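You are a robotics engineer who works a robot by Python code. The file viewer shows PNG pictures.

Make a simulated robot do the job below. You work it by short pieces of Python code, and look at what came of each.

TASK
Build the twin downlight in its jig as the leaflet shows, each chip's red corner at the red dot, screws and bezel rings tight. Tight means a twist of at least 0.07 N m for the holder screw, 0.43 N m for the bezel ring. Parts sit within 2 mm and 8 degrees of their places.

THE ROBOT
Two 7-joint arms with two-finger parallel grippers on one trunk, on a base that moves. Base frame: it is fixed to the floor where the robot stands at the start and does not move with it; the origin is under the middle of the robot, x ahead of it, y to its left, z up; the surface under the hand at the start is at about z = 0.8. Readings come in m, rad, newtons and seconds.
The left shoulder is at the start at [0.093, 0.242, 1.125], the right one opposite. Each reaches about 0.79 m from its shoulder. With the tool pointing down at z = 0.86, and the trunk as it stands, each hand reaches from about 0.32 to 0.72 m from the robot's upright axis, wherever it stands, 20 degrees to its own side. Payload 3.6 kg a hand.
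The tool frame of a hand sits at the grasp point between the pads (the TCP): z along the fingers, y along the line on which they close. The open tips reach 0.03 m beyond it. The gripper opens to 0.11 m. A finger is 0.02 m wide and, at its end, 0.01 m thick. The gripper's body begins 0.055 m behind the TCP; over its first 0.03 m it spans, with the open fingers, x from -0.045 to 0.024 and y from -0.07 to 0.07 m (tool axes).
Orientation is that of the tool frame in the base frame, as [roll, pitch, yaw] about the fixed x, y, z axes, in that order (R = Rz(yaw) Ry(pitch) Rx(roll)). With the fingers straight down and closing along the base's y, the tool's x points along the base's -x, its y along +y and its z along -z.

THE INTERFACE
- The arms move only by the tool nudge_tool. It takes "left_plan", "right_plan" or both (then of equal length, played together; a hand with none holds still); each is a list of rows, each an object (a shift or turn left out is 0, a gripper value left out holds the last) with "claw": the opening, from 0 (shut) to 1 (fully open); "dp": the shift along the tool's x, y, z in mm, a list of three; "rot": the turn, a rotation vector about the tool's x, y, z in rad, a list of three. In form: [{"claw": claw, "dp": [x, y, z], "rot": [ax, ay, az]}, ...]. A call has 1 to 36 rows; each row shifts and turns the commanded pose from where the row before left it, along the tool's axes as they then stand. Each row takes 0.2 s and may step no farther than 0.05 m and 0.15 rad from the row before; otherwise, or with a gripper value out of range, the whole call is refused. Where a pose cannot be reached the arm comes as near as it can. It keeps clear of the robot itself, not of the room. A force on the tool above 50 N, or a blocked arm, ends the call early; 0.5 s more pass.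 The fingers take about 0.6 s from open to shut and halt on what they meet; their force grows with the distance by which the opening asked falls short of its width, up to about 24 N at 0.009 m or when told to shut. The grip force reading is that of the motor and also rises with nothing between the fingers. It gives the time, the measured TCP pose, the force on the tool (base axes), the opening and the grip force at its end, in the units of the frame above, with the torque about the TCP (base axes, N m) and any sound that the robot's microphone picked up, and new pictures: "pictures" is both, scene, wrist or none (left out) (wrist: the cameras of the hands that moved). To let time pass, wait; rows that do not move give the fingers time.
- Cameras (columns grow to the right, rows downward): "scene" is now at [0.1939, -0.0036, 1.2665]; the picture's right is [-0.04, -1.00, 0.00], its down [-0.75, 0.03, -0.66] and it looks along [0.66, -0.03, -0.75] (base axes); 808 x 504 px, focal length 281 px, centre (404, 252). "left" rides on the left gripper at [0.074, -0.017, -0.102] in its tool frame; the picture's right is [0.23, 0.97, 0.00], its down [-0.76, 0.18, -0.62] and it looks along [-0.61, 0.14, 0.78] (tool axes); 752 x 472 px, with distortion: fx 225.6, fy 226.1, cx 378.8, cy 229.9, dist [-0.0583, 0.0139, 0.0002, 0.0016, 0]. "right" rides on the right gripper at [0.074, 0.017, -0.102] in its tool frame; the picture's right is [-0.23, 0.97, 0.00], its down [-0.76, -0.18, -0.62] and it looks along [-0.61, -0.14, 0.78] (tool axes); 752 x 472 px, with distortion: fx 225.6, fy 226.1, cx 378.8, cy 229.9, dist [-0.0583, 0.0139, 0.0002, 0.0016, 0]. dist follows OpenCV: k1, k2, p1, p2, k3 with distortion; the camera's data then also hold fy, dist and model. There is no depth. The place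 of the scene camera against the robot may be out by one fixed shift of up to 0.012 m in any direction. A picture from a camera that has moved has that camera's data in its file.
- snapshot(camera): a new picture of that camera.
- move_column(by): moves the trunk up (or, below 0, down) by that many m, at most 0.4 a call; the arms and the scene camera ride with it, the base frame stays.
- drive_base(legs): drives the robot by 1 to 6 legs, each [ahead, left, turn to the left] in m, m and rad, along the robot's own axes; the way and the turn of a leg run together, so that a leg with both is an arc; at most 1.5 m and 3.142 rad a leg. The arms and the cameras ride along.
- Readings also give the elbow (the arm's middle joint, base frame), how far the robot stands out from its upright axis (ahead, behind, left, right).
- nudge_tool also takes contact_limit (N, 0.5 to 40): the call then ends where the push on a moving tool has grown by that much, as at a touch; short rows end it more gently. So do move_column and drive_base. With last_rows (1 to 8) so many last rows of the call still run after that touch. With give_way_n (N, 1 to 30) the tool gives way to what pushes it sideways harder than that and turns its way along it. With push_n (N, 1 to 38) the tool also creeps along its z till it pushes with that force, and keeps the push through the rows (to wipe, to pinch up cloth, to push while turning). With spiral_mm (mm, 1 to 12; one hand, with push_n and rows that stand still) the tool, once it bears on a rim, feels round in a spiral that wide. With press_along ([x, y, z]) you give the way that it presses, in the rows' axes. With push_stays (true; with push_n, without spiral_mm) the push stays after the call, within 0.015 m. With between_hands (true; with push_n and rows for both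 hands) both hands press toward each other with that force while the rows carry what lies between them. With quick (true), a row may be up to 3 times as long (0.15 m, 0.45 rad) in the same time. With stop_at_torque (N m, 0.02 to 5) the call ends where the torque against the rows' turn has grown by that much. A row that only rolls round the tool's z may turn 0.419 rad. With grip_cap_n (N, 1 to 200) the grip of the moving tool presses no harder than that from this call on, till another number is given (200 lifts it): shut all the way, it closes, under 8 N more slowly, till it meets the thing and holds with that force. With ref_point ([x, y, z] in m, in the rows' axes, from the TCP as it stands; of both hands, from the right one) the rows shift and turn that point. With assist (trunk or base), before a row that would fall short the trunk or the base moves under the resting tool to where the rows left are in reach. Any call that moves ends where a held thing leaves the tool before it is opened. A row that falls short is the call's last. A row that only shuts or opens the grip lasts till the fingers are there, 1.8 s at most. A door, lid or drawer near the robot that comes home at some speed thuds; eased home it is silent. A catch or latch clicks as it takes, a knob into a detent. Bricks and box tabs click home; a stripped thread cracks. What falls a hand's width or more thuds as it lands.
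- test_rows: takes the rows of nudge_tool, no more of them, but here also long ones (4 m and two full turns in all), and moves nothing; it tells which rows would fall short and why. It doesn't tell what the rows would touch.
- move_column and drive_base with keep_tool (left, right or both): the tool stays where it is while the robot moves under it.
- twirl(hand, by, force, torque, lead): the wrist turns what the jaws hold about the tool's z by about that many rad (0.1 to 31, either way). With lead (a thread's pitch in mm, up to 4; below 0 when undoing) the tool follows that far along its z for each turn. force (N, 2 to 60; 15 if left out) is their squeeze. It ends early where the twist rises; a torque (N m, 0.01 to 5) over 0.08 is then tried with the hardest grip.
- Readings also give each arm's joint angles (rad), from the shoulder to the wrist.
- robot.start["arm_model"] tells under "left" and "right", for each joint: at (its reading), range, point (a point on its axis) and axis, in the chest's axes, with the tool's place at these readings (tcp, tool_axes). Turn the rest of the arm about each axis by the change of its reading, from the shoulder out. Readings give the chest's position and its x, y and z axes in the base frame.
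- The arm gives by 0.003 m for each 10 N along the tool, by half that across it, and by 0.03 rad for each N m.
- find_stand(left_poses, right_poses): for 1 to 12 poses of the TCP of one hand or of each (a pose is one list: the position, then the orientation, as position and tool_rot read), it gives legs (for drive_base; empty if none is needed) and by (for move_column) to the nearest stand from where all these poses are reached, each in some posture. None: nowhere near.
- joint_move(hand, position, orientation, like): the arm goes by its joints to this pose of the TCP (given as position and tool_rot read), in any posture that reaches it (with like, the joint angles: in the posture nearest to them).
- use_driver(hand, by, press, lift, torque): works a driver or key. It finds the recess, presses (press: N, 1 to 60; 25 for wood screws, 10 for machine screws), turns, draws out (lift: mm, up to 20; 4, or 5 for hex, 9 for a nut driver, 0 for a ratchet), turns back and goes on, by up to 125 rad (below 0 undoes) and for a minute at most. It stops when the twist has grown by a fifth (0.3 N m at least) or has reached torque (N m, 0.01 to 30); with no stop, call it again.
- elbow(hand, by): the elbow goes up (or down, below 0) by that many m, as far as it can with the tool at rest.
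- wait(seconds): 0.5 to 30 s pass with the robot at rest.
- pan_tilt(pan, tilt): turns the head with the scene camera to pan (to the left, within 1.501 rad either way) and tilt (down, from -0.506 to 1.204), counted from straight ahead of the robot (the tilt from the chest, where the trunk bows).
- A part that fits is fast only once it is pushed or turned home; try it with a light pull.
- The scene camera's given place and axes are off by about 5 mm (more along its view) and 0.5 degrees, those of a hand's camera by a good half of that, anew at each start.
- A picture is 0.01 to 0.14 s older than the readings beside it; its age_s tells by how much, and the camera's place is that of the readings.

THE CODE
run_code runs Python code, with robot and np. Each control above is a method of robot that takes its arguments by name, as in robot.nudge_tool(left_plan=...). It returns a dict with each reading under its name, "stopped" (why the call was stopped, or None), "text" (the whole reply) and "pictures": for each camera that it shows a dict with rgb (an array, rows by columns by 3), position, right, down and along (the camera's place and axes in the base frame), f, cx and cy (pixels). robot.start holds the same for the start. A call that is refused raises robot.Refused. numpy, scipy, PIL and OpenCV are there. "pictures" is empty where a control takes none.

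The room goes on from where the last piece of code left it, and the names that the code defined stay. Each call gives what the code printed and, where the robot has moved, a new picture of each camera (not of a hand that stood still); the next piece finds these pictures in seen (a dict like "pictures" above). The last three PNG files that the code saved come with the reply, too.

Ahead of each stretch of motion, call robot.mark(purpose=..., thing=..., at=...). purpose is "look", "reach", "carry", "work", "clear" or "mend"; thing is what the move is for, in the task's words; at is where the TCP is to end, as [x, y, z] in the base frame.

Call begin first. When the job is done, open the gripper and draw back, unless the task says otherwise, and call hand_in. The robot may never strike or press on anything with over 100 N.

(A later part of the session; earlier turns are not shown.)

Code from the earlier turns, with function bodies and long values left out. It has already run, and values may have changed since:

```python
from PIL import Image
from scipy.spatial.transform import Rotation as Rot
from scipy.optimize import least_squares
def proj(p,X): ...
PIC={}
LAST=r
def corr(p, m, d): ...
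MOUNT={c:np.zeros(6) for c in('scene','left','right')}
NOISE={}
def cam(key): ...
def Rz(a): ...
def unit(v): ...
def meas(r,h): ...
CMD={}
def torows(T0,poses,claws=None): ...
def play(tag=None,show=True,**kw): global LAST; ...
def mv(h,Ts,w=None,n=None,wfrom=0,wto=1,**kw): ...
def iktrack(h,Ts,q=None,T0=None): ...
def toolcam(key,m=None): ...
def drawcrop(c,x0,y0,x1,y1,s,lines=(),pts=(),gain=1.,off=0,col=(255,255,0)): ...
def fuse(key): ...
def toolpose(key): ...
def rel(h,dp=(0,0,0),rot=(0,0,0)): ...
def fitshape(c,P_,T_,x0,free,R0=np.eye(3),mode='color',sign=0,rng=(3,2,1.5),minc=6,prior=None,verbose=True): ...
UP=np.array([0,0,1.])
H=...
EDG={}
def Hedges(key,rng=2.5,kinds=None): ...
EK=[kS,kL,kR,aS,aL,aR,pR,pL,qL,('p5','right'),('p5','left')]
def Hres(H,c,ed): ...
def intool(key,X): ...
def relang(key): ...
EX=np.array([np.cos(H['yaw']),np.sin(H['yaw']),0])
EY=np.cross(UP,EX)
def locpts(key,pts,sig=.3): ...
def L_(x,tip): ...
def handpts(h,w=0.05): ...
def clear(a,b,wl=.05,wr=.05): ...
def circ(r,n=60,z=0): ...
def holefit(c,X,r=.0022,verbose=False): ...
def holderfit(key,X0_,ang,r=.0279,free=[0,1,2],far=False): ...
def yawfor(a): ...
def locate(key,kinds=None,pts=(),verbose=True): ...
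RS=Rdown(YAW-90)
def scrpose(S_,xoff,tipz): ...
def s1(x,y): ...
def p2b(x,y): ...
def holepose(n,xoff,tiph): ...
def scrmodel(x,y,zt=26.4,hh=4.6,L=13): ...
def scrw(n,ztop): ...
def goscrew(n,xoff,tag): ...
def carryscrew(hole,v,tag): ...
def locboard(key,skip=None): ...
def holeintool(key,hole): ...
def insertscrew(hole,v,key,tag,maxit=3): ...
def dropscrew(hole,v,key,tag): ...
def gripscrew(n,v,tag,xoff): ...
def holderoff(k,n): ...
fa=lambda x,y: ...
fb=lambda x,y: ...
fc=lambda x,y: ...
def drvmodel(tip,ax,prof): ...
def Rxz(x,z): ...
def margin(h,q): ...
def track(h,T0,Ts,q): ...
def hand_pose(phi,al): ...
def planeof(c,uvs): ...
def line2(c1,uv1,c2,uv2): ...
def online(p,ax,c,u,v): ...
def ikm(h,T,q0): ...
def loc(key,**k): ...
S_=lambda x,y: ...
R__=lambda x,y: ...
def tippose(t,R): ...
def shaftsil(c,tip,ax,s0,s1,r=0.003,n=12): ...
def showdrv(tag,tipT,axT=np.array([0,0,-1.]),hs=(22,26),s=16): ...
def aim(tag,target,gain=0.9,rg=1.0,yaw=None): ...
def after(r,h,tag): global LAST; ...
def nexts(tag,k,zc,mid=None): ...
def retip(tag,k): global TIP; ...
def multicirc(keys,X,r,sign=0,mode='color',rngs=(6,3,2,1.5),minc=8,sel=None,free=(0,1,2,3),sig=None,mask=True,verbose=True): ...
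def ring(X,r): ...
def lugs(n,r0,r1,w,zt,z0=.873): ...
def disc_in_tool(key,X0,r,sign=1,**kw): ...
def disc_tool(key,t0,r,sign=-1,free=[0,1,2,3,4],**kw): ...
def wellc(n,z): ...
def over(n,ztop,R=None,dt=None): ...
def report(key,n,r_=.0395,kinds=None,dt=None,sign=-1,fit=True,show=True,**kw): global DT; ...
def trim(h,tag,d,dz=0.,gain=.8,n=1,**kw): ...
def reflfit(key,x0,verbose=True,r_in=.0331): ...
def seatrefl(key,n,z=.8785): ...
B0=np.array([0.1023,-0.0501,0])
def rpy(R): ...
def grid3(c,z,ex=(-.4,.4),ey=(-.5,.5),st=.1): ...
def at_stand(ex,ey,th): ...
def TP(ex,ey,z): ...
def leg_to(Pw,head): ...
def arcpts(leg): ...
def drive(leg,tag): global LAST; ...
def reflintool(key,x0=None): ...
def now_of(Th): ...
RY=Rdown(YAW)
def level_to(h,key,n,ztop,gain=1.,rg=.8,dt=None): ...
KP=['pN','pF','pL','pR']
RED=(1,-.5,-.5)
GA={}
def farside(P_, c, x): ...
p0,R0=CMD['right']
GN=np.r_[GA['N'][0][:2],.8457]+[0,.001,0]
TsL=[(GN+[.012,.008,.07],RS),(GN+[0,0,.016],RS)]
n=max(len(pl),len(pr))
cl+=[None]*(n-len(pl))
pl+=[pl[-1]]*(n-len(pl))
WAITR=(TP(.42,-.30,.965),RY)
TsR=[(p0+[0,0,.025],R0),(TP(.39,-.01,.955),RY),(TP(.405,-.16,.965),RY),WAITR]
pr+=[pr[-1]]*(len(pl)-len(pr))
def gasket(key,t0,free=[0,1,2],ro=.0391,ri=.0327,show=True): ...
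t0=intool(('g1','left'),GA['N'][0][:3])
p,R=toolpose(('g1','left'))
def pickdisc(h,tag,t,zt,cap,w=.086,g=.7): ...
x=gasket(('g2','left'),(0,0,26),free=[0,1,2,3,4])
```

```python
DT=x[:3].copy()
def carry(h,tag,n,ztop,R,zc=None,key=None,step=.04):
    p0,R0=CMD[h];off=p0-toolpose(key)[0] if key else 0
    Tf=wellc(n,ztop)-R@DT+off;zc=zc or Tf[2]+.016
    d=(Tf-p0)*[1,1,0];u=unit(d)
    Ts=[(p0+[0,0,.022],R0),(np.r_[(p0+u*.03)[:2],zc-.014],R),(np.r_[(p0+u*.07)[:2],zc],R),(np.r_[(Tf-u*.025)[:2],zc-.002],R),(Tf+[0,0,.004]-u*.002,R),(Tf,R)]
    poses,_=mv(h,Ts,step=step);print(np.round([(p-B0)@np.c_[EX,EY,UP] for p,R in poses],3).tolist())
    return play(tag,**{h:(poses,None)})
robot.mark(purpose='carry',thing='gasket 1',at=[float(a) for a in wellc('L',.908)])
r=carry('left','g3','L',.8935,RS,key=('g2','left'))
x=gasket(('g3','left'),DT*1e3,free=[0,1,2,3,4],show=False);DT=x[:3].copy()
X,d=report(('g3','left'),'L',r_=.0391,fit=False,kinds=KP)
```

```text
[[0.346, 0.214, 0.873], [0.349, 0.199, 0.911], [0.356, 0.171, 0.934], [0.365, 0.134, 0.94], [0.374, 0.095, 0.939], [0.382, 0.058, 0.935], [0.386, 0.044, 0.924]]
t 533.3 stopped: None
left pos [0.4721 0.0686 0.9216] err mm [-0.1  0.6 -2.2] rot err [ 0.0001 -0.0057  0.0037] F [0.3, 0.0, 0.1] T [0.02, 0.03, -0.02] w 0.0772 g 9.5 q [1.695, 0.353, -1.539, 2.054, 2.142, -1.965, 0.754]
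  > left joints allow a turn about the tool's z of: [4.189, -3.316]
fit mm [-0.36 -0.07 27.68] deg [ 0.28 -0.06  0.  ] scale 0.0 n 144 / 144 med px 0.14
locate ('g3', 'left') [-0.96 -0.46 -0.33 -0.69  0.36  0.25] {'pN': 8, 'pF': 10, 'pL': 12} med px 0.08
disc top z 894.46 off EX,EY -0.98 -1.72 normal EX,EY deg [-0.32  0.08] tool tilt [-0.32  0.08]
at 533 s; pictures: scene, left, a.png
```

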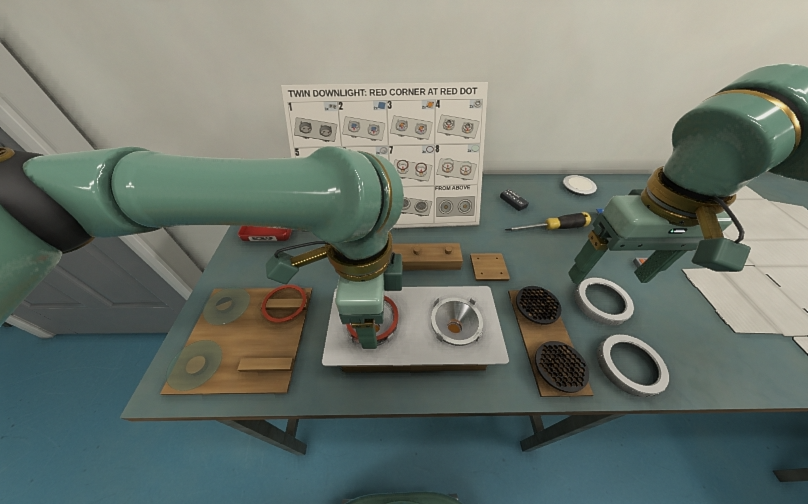

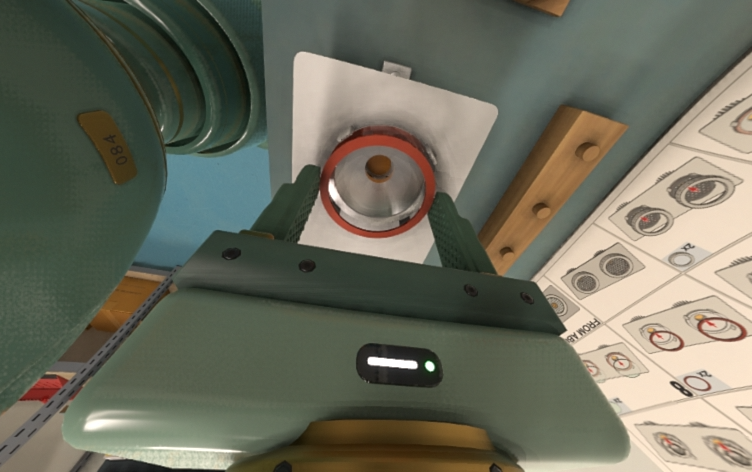

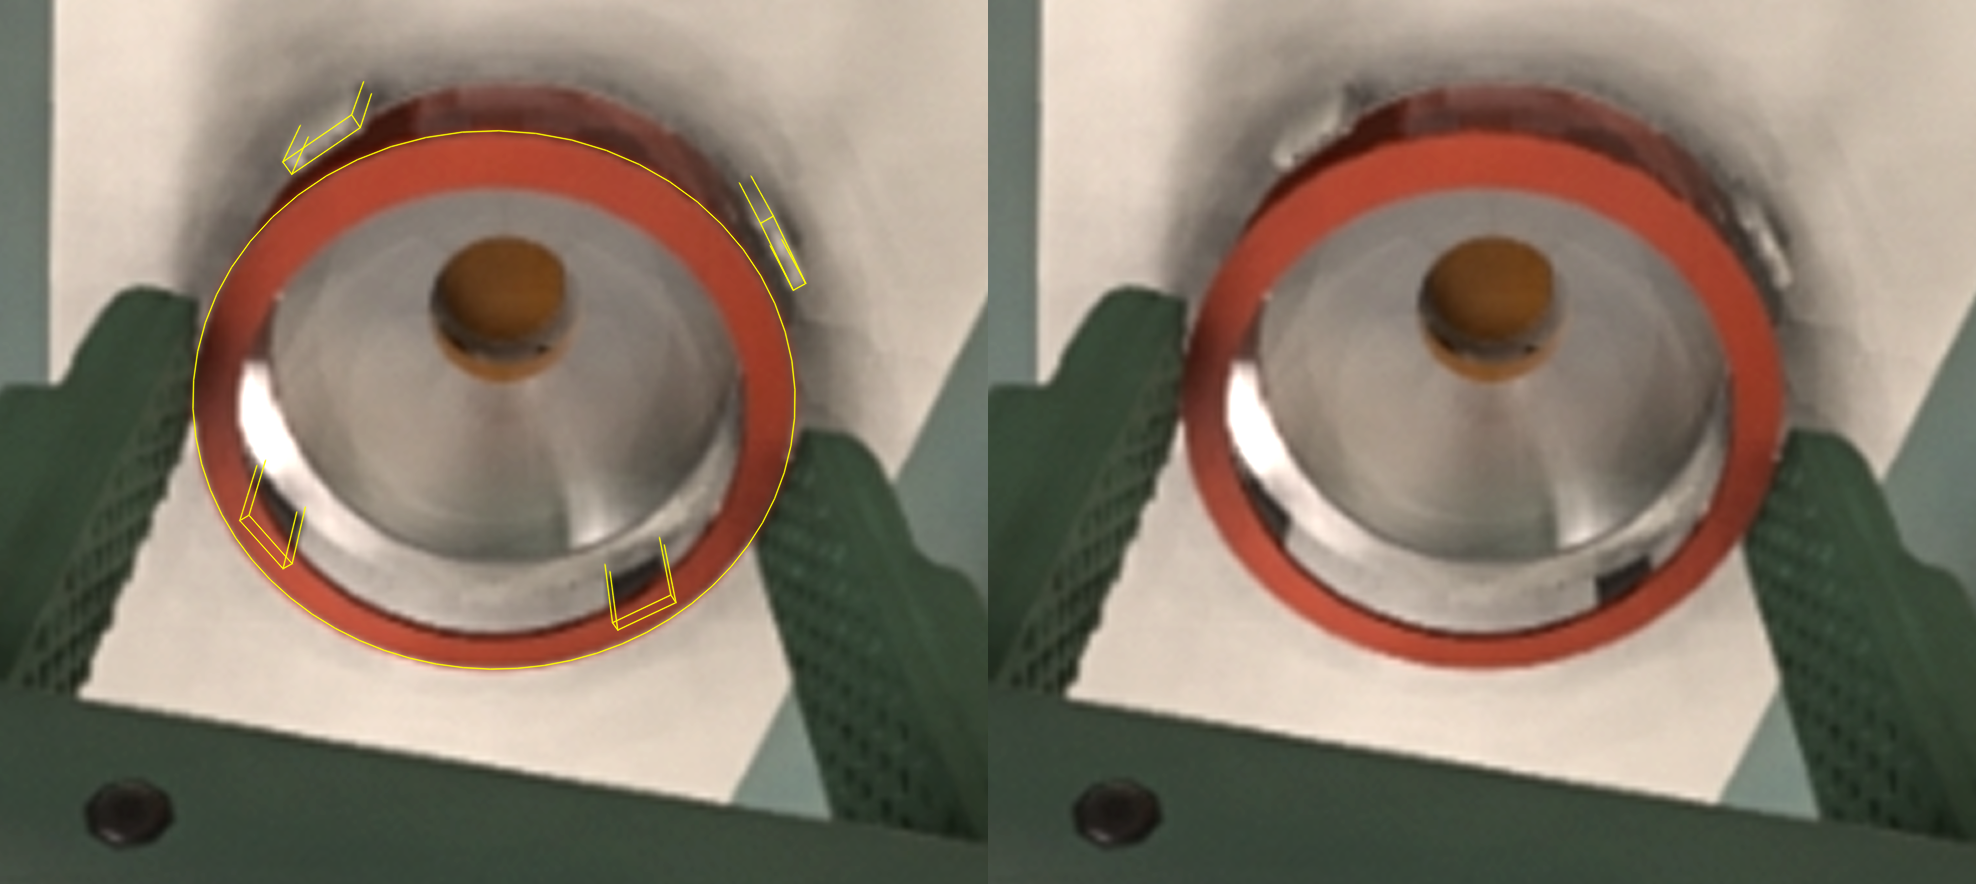

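```python
loc(('g3','scene'),kinds=KP)
xo,cs_=multicirc([('g3','left'),('g3','scene')],X,.0391,sign=1,mode=RED,rngs=(2,1.5,1.2),minc=8)
print((xo[:3]-wellc('L',0))@np.c_[EX,EY,UP]*1e3,intool(('g3','left'),xo[:3]))
xi,cs_=multicirc([('g3','left'),('g3','scene')],X,.0327,sign=-1,mode=RED,rngs=(2,1.5,1.2),minc=8)
print((xi[:3]-wellc('L',0))@np.c_[EX,EY,UP]*1e3,intool(('g3','left'),xi[:3]))
c=cam(('g3','scene'));u,v=np.round(proj(c,X)[0]).astype(int)
Image.fromarray(drawcrop(c,u-36,v-36,u+36,v+36,12,lines=[ring(X,.0391),ring(X,.0327)]+lugs('L',.0398,.0415,.005,.8885),gain=1.1)).save('b.png')
```

```text
locate ('g3', 'scene') [-0.13 -0.36 -0.08 -0.67  0.14  1.36] {'pN': 25, 'pF': 14, 'pL': 12, 'pR': 12} med px 0.08
circle [470.94  68.   895.4   38.75] [68, 37] med px 0.1
[ -1.1727  -1.203  895.3964] [ 0.1502 -0.2545 26.7408]
circle [471.    67.95 895.34  32.67] [72, 36] med px 0.12
[ -1.1231  -1.2616 895.3427] [ 0.0915 -0.2054 26.7948]
at 533 s; pictures: b.png
```

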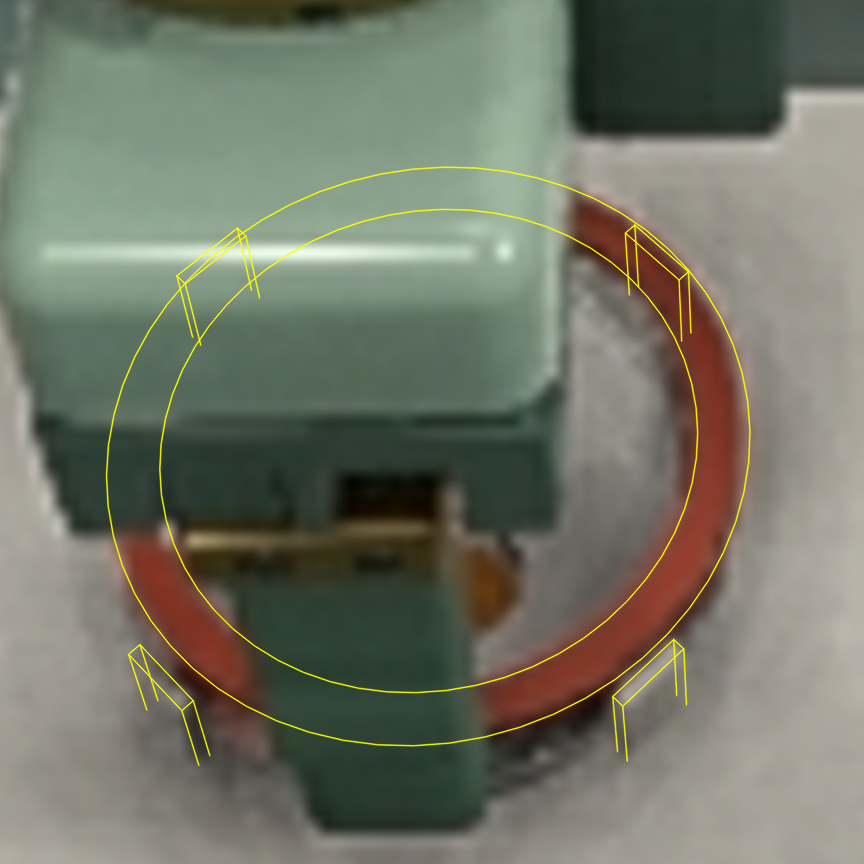

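```python
DT=np.array([0.05,-.15,26.9])*1e-3
X,d=report(('g3','left'),'L',r_=.0389,fit=False,kinds=KP,show=False)
r=trim('left','g4',d,.8918-X[2],gain=.9)
X,d=report(('g4','left'),'L',r_=.0389,fit=False,kinds=KP)
```

```text
locate ('g3', 'left') [-0.96 -0.46 -0.33 -0.69  0.37  0.25] {'pN': 8, 'pF': 10, 'pL': 12} med px 0.08
disc top z 895.24 off EX,EY -1.07 -1.3 normal EX,EY deg [-0.32  0.08] tool tilt [-0.32  0.08]
t 534.0 stopped: None
left pos [0.4728 0.0706 0.9179] err mm [-0.1  1.3 -2.5] rot err [ 0.0001 -0.0057  0.0037] F [-0.1, 0.7, -0.5] T [0.0, 0.0, 0.0] w 0.0772 g 9.4 q [1.684, 0.356, -1.541, 2.051, 2.129, -1.963, 0.745]
  > left joints allow a turn about the tool's z of: [4.189, -3.491]
locate ('g4', 'left') [-0.13 -0.02  0.04 -0.38  0.03  0.38] {'pN': 7, 'pF': 8} med px 0.05
disc top z 891.72 off EX,EY 0.86 1.14 normal EX,EY deg [-0.35  0.08] tool tilt [-0.35  0.08]
at 534 s; pictures: scene, left, a.png
```

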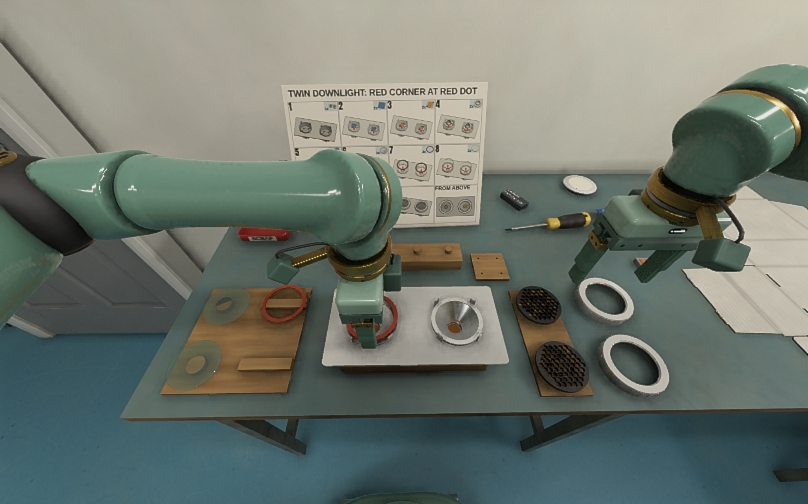

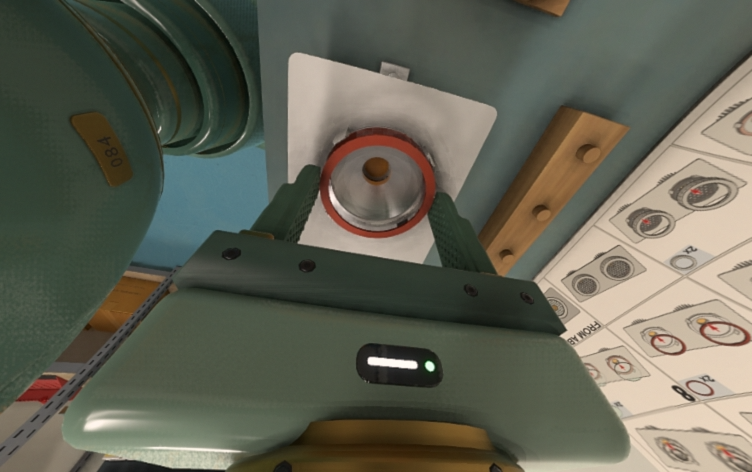

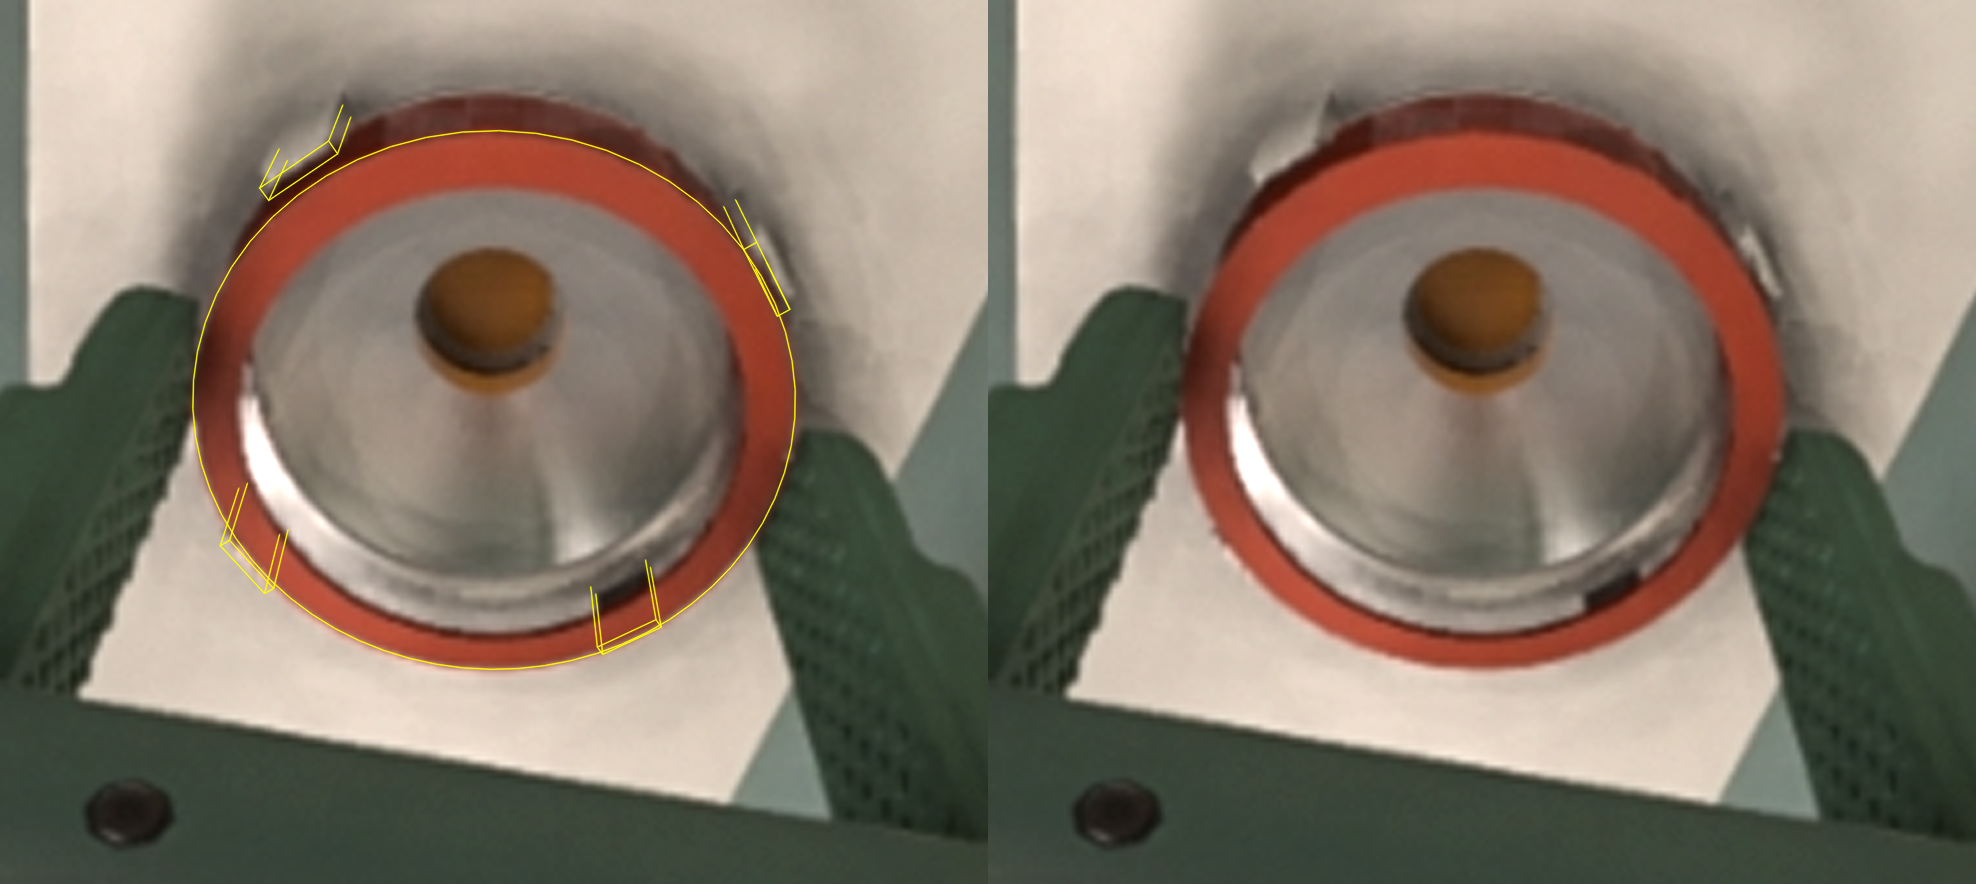

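```python
def locate(key,kinds=None,pts=(),verbose=True):
    fuse(key)
    for g in(7,4,2,1.5):
        Hedges(key,g,kinds)
        def f(d):
            c=corr(PIC[key],MOUNT[key[1]],d);r=[Hres(H,c,EDG[key])*2,d/np.r_[[.0009]*3,[.002,.002,.005]]]
            for X,u,v in pts: r.append((proj(c,X)[0]-[u,v])/.3)
            return np.concatenate(r)
        s=least_squares(f,NOISE.get(key,np.zeros(6)),x_scale=1e-3,loss='soft_l1' if g>3 else 'cauchy');NOISE[key]=s.x
    ed=EDG[key] if key in EK else EDG.pop(key)
    if verbose: print('locate',key,np.round(s.x*1e3,2),{n:len(v[0]) for n,v in ed.items()},'med px',round(np.median(np.abs(s.fun))*.3,2))
    return toolpose(key)
X,d=report(('g4','left'),'L',r_=.0389,fit=False,kinds=KP)
```

```text
locate ('g4', 'left') [ 0.16 -1.47  0.02 -0.78 -0.25 -0.24] {'pN': 8, 'pF': 9, 'pL': 12} med px 0.04
disc top z 891.74 off EX,EY 0.84 -0.41 normal EX,EY deg [-0.36  0.11] tool tilt [-0.36  0.11]
at 534 s; pictures: a.png
```

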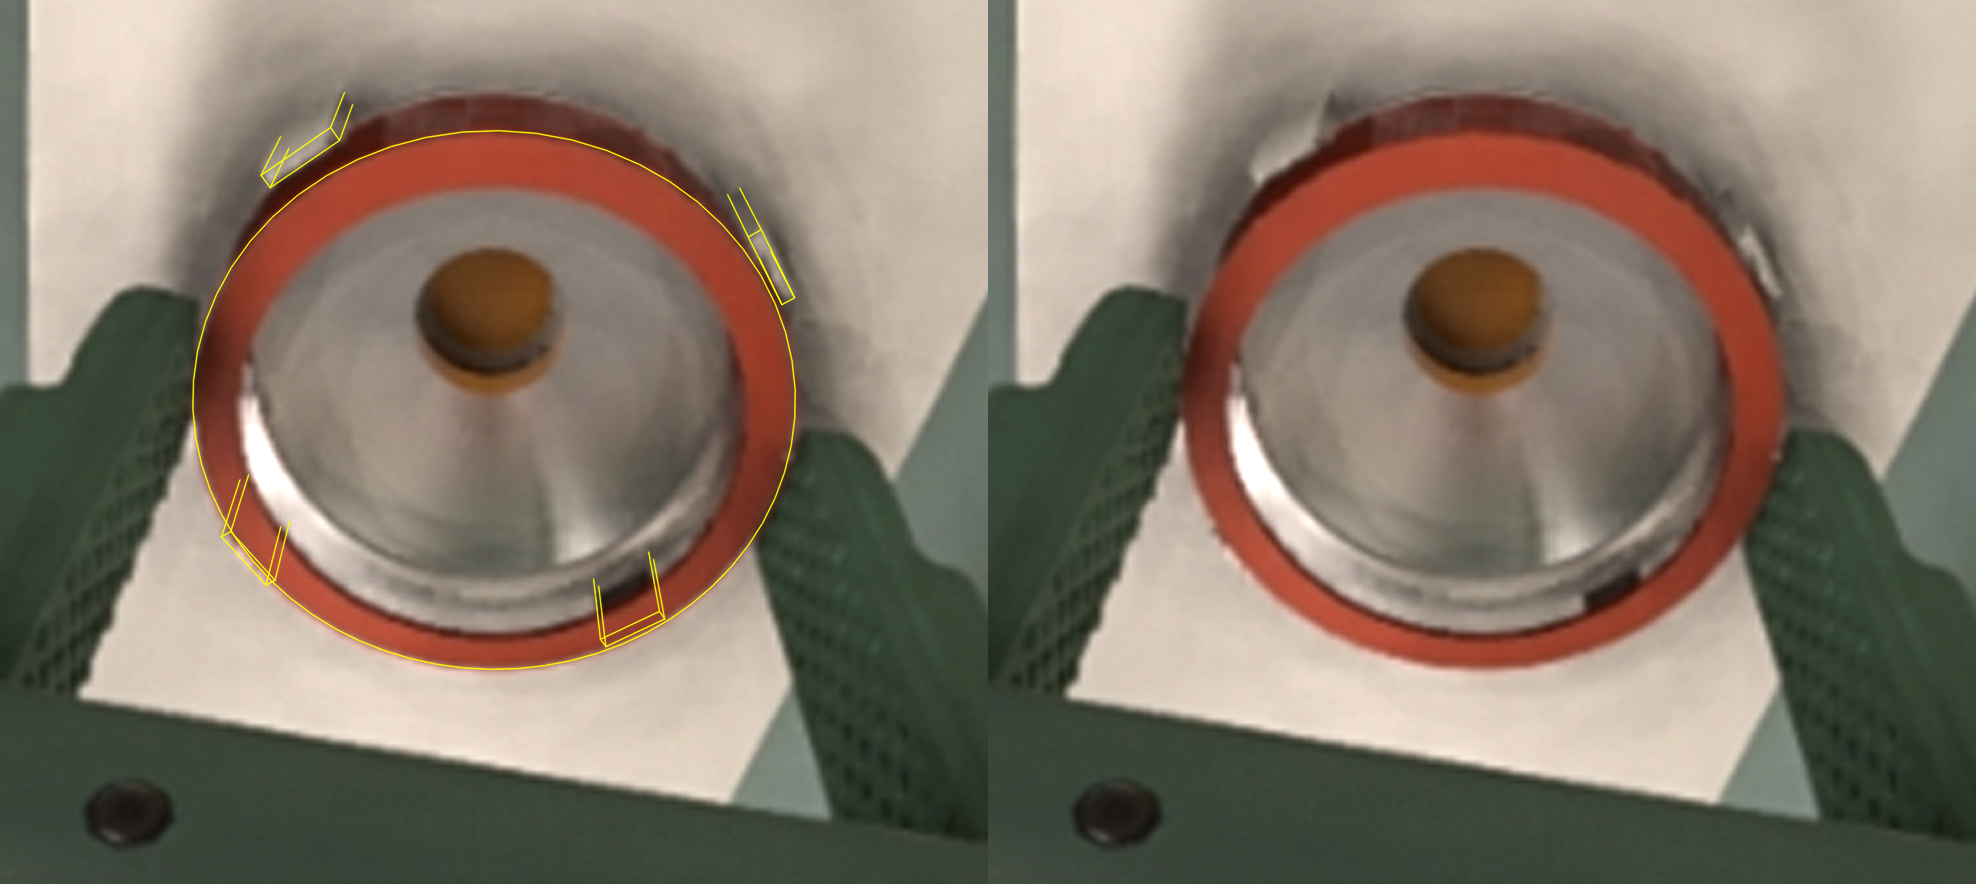

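```python
def letdown(h,tag,d,dz,gain=.65,lim=2.5):
    p0,R0=CMD[h];q1=p0-d*gain+[0,0,-.0008];n=int(np.ceil((dz-.0008)/.0027))
    return play(tag,**{h:([(q1,R0)]+[(q1-[0,0,(dz-.0008)*(i+1)/n],R0) for i in range(n)],None)},contact_limit=lim)
r=letdown('left','g5',d,X[2]-.8812)
x=gasket(('g5','left'),DT*1e3,free=[0,1,2,3,4],ro=.0389,ri=.0326,show=False)
X,d=report(('g5','left'),'L',r_=.0389,fit=False,kinds=KP)
```

```text
t 535.8 stopped: stopped in row 5 (left hand): the force on the tool changed by as much as was asked; the commanded pose now lies on the row's line, as far along as the tool got
left pos [0.471  0.0714 0.9075] err mm [-1.3  1.9 -2.3] rot err [ 0.0001 -0.0057  0.0037] F [0.7, -1.1, 1.0] T [-0.03, -0.01, 0.02] w 0.0772 g 9.5 q [1.66, 0.36, -1.552, 2.054, 2.094, -1.953, 0.74]
  > left joints allow a turn about the tool's z of: [4.189, -3.316]
  > stopped in row 5 (left hand): the force on the tool changed by as much as was asked; the commanded pose now lies on the row's line, as far along as the tool got
!! CMD resynced
fit mm [ 0.05 -0.06 26.89] deg [0.52 1.58 0.  ] scale 0.0 n 141 / 144 med px 0.13
locate ('g5', 'left') [ 0.94 -0.99  0.26 -1.07 -0.59  1.07] {'pN': 7, 'pF': 8, 'pL': 12} med px 0.09
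disc top z 881.45 off EX,EY -0.32 0.47 normal EX,EY deg [-0.32  0.18] tool tilt [-0.32  0.18]
at 536 s; pictures: scene, left, a.png
```

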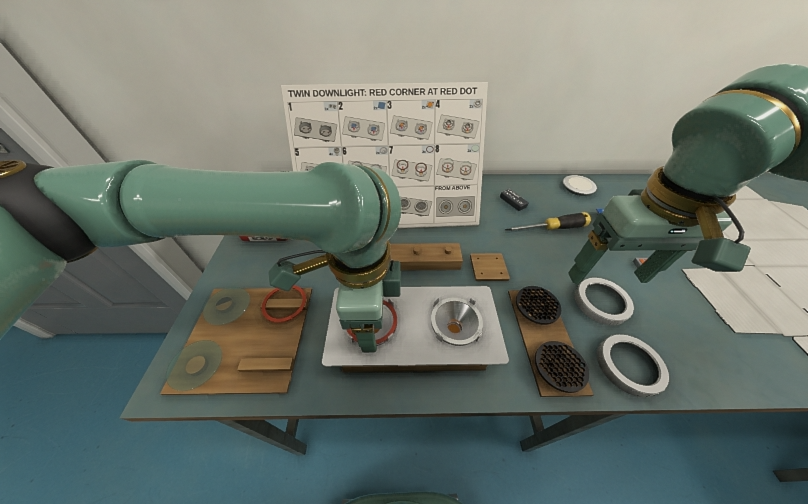

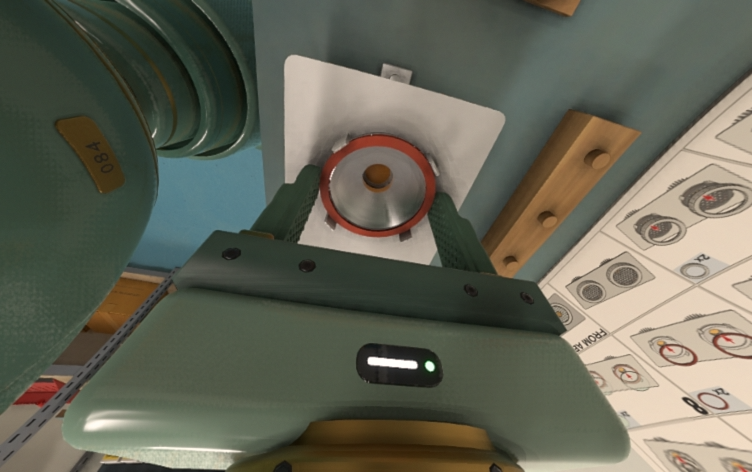

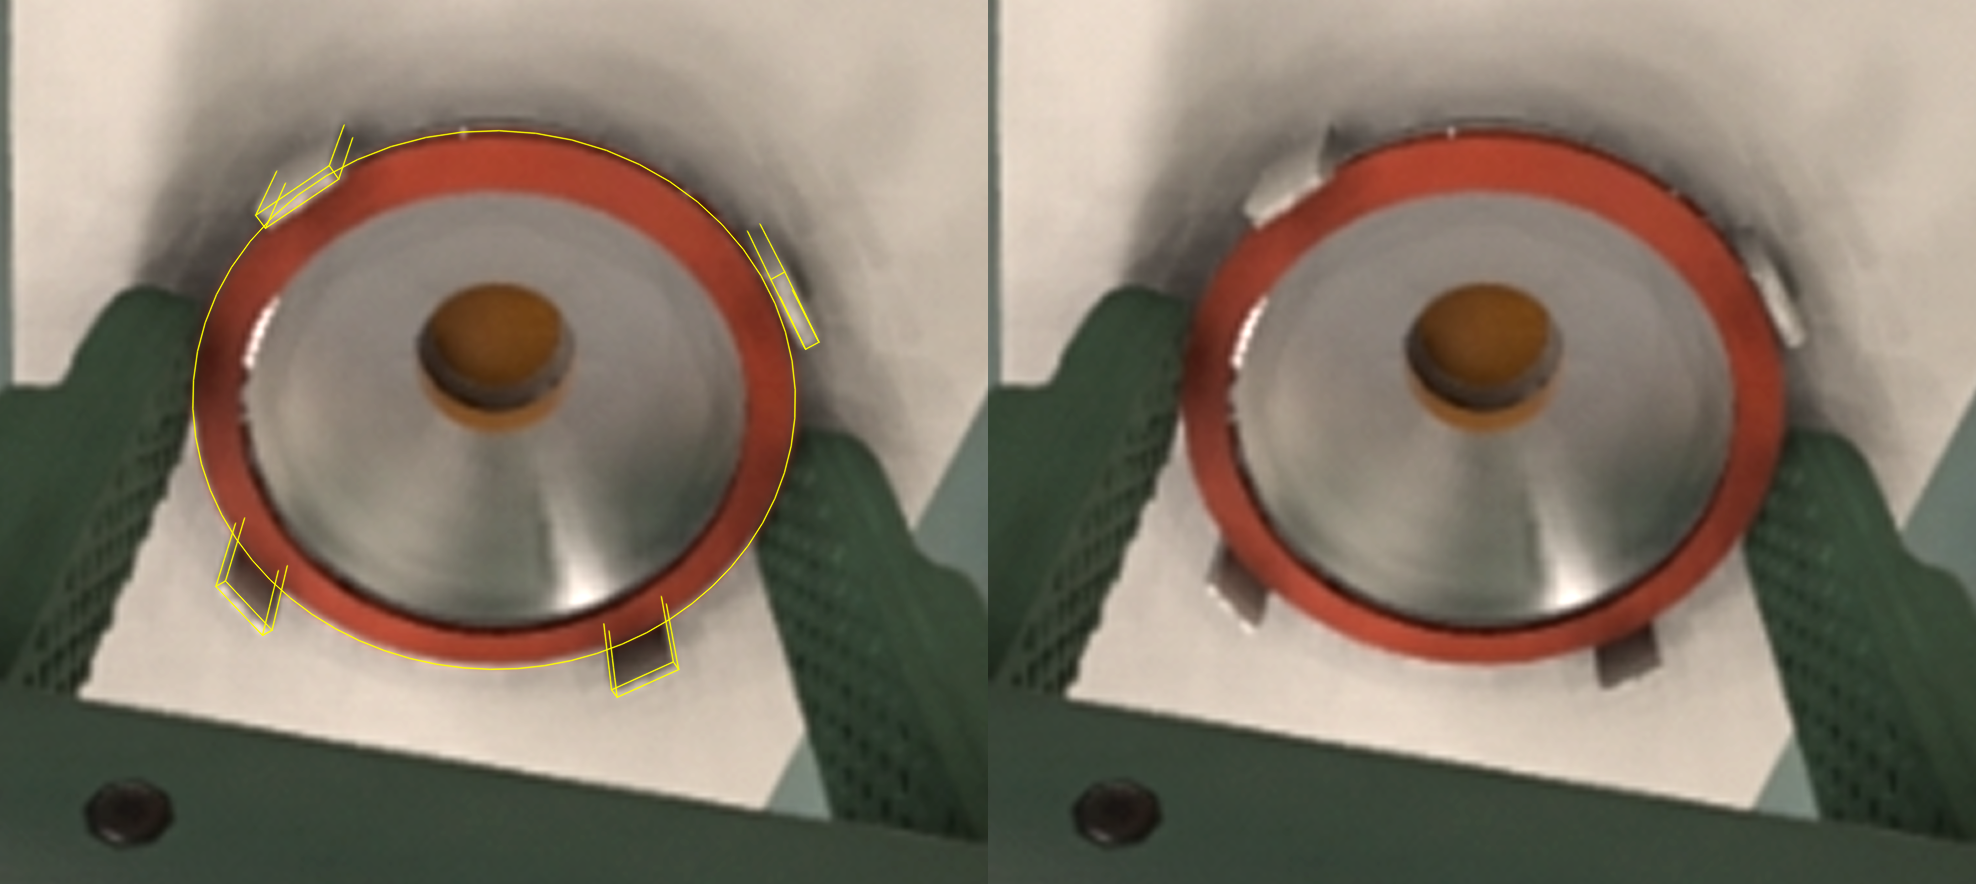

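```python
def release_and_reach(h,tag,thing0,thing1,G,R,hover=.016,w=.092,zc=.94,check=None):
    p0,R0=CMD[h]
    robot.mark(purpose='clear',thing=thing0,at=[float(a) for a in p0+[0,0,.03]])
    r=play(tag+'o',**{h:([(p0,R0)],[.088])},grip_cap_n=200,show=False)
    if check is not None and not check((tag+'o',h)): print('CHECK FAILED');return r
    robot.mark(purpose='reach',thing=thing1,at=[float(a) for a in G])
    u=unit((G-p0)*[1,1,0]);Hh=G+[0,0,hover]
    Ts=[(p0+[0,0,.018],R0),(np.r_[(p0+u*.025)[:2],zc],R),(np.r_[(Hh-u*.06)[:2],zc-.006],R),(Hh+[0,0,.028]-u*.012,R),(Hh,R)]
    poses,cl=mv(h,Ts,w=w,wfrom=.3,wto=.6,step=.042);print(np.round([(p-B0)@np.c_[EX,EY,UP] for p,R_ in poses],3).tolist())
    return play(tag,**{h:(poses,cl)})
def gasket_ok(n):
    def f(key):
        p,R=locate(key,kinds=KP);x=gasket(key,intool(key,wellc(n,.8803)),free=[0,1,2,3,4],ro=.0389,ri=.0326,show=False)
        X=p+R@x[:3];d=X-wellc(n,0);nz=-R@Rot.from_rotvec(x[3:6]).as_matrix()[:,2]
        print('seated: off',np.round(d@np.c_[EX,EY,UP]*1e3,2),'tilt',np.round(np.degrees([nz@EX,nz@EY]),2))
        return X[2]<.8815 and np.hypot(nz@EX,nz@EY)<.025
    return f
GF=np.r_[GA['F'][0][:2],.8452]+[0,.001,0]
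r=release_and_reach('left','g6','gasket 1','gasket 2',GF,RS,check=gasket_ok('L'))
if ('g6','left') in PIC:
    fuse(('g6','left'));t0=intool(('g6','left'),GA['F'][0][:3]);print(t0)
    x=gasket(('g6','left'),t0,ro=.0389,ri=.0326)
```

```text
locate ('g6o', 'left') [ 0.91 -1.07  0.27 -0.65 -0.53  0.88] {'pN': 7, 'pF': 9, 'pL': 12} med px 0.07
fit mm [-0.11 -0.4  27.98] deg [ 0.54 -0.27  0.  ] scale 0.0 n 140 / 144 med px 0.12
seated: off [ -0.2    0.3  880.29] tilt [0.25 0.45]
[[0.386, 0.05, 0.931], [0.401, 0.086, 0.94], [0.417, 0.124, 0.938], [0.432, 0.159, 0.934], [0.444, 0.188, 0.913], [0.453, 0.209, 0.88], [0.455, 0.215, 0.861]]
t 538.5 stopped: None
left pos [0.5072 0.2512 0.8619] err mm [0.1 1.5 0.7] rot err [ 0.0033 -0.0061  0.0037] F [-0.4, 0.2, -0.4] T [-0.03, -0.03, 0.02] w 0.0923 g 0.2 q [1.445, 0.826, -1.408, 1.983, 1.953, -1.929, 0.175]
  > left joints allow a turn about the tool's z of: [3.491, -2.967]
[-1.9716 -0.2113 43.8171]
fit mm [-0.55  0.06 43.65] deg [0. 0. 0.] scale 0.0 n 144 / 144 med px 0.13
at 539 s; pictures: scene, left, a.png
```

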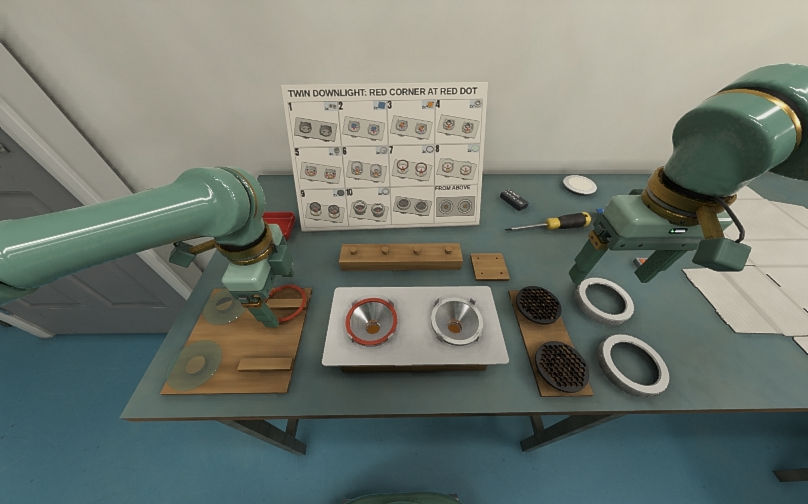

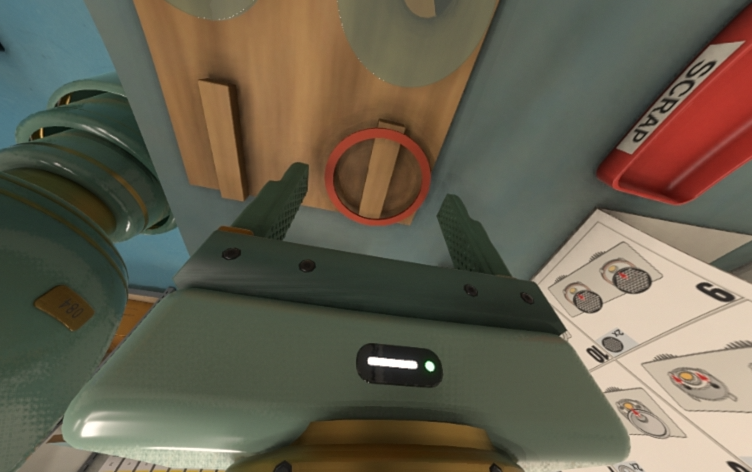

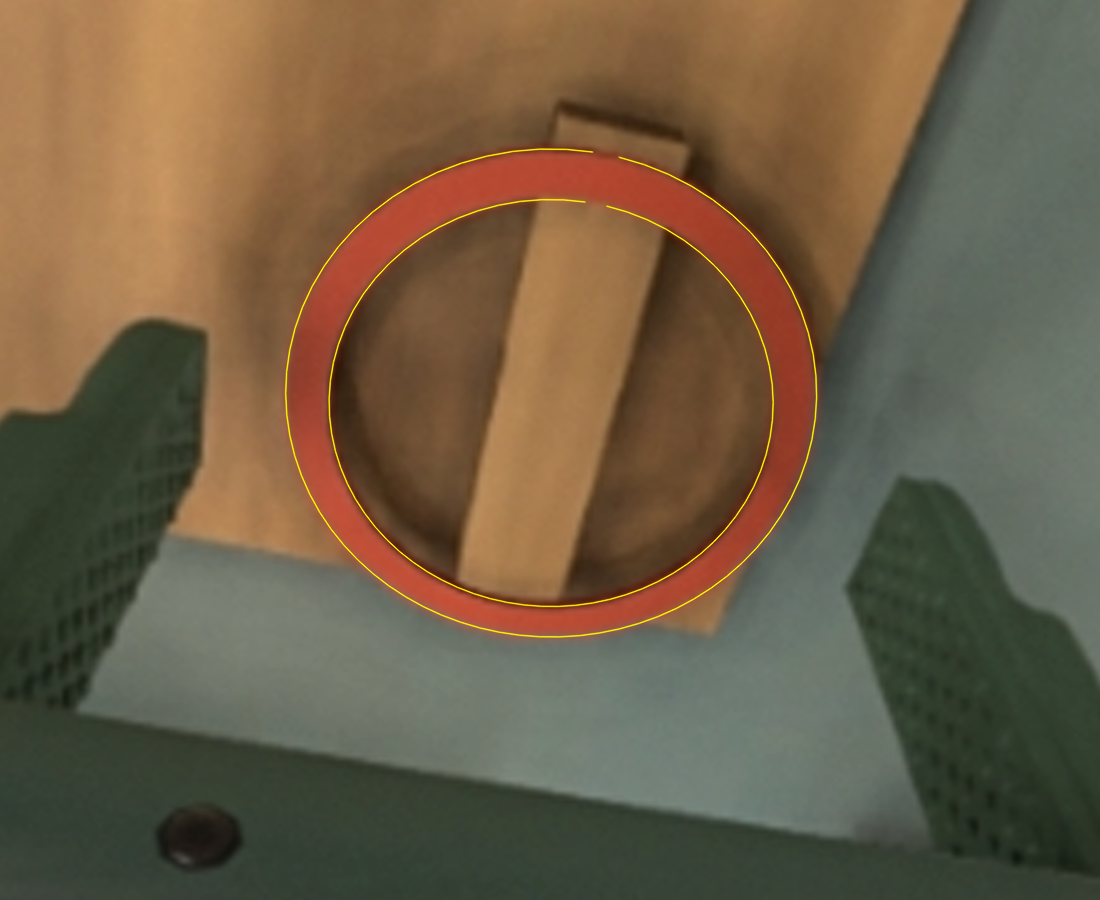

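```python
r=pickdisc('left','g7',x[:3]*1e3,25.6,10)
x=gasket(('g7','left'),(0,0,26),free=[0,1,2,3,4],ro=.0389,ri=.0326,show=False);DT=x[:3].copy()
assert .076<r['left_gripper_width']<.079 and DT[2]<.0275
robot.mark(purpose='carry',thing='gasket 2',at=[float(a) for a in wellc('R',.908)])
r=carry('left','g8','R',.8925,RS,key=('g7','left'),step=.045)
x=gasket(('g8','left'),DT*1e3,free=[0,1,2,3,4],ro=.0389,ri=.0326,show=False);DT=x[:3].copy()
X,d=report(('g8','left'),'R',r_=.0389,fit=False,kinds=KP)
loc(('g8','scene'),kinds=KP)
xo,cs_=multicirc([('g8','left'),('g8','scene')],X,.0389,sign=1,mode=RED,rngs=(2,1.5,1.2),minc=8)
print((xo[:3]-wellc('R',0))@np.c_[EX,EY,UP]*1e3,intool(('g8','left'),xo[:3]))
```

```text
t 540.6 stopped: None
left pos [0.5089 0.2484 0.8444] err mm [ 1.7 -1.   1.3] rot err [ 0.0031 -0.0051  0.0037] F [0.8, 0.4, 1.9] T [0.01, -0.02, -0.03] w 0.0773 g 9.0 q [1.407, 0.81, -1.412, 1.962, 1.901, -1.901, 0.154]
  > left joints allow a turn about the tool's z of: [3.316, -2.967]
fit mm [ 2.01 -0.11 26.62] deg [ 0.32 -0.4   0.  ] scale 0.0 n 143 / 144 med px 0.15
[[0.455, 0.214, 0.872], [0.45, 0.192, 0.913], [0.441, 0.153, 0.931], [0.431, 0.11, 0.932], [0.421, 0.065, 0.932], [0.41, 0.021, 0.931], [0.4, -0.023, 0.931], [0.39, -0.066, 0.929], [0.386, -0.083, 0.916]]
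t 543.4 stopped: None
left pos [ 0.4995 -0.0578  0.9177] err mm [ 2.4 -1.2  1.9] rot err [ 0.0023 -0.0063  0.0037] F [0.0, 0.5, 0.9] T [0.04, -0.01, 0.0] w 0.0773 g 9.3 q [1.695, -0.066, -1.559, 1.656, 2.121, -1.948, 0.766]
  > left joints allow a turn about the tool's z of: [4.189, -3.142]
fit mm [ 1.93 -0.07 27.07] deg [ 0.66 -0.5   0.  ] scale 0.0 n 144 / 144 med px 0.16
locate ('g8', 'left') [ 0.25 -0.07 -0.61 -0.25 -0.35  2.54] {'pN': 10, 'pF': 12, 'pR': 11} med px 0.05
disc top z 890.62 off EX,EY 1.98 -0.07 normal EX,EY deg [-0.36 -0.03] tool tilt [-0.36 -0.03]
locate ('g8', 'scene') [-0.2  -0.34 -0.13 -1.12 -0.06  2.51] {'pN': 25, 'pF': 18, 'pL': 12, 'pR': 6} med px 0.08
circle [498.7  -56.26 890.7   38.85] [64, 33] med px 0.09
[  1.9171  -0.0282 890.6963] [ 1.9705 -0.1367 26.9968]
at 543 s; pictures: scene, left, a.png
```

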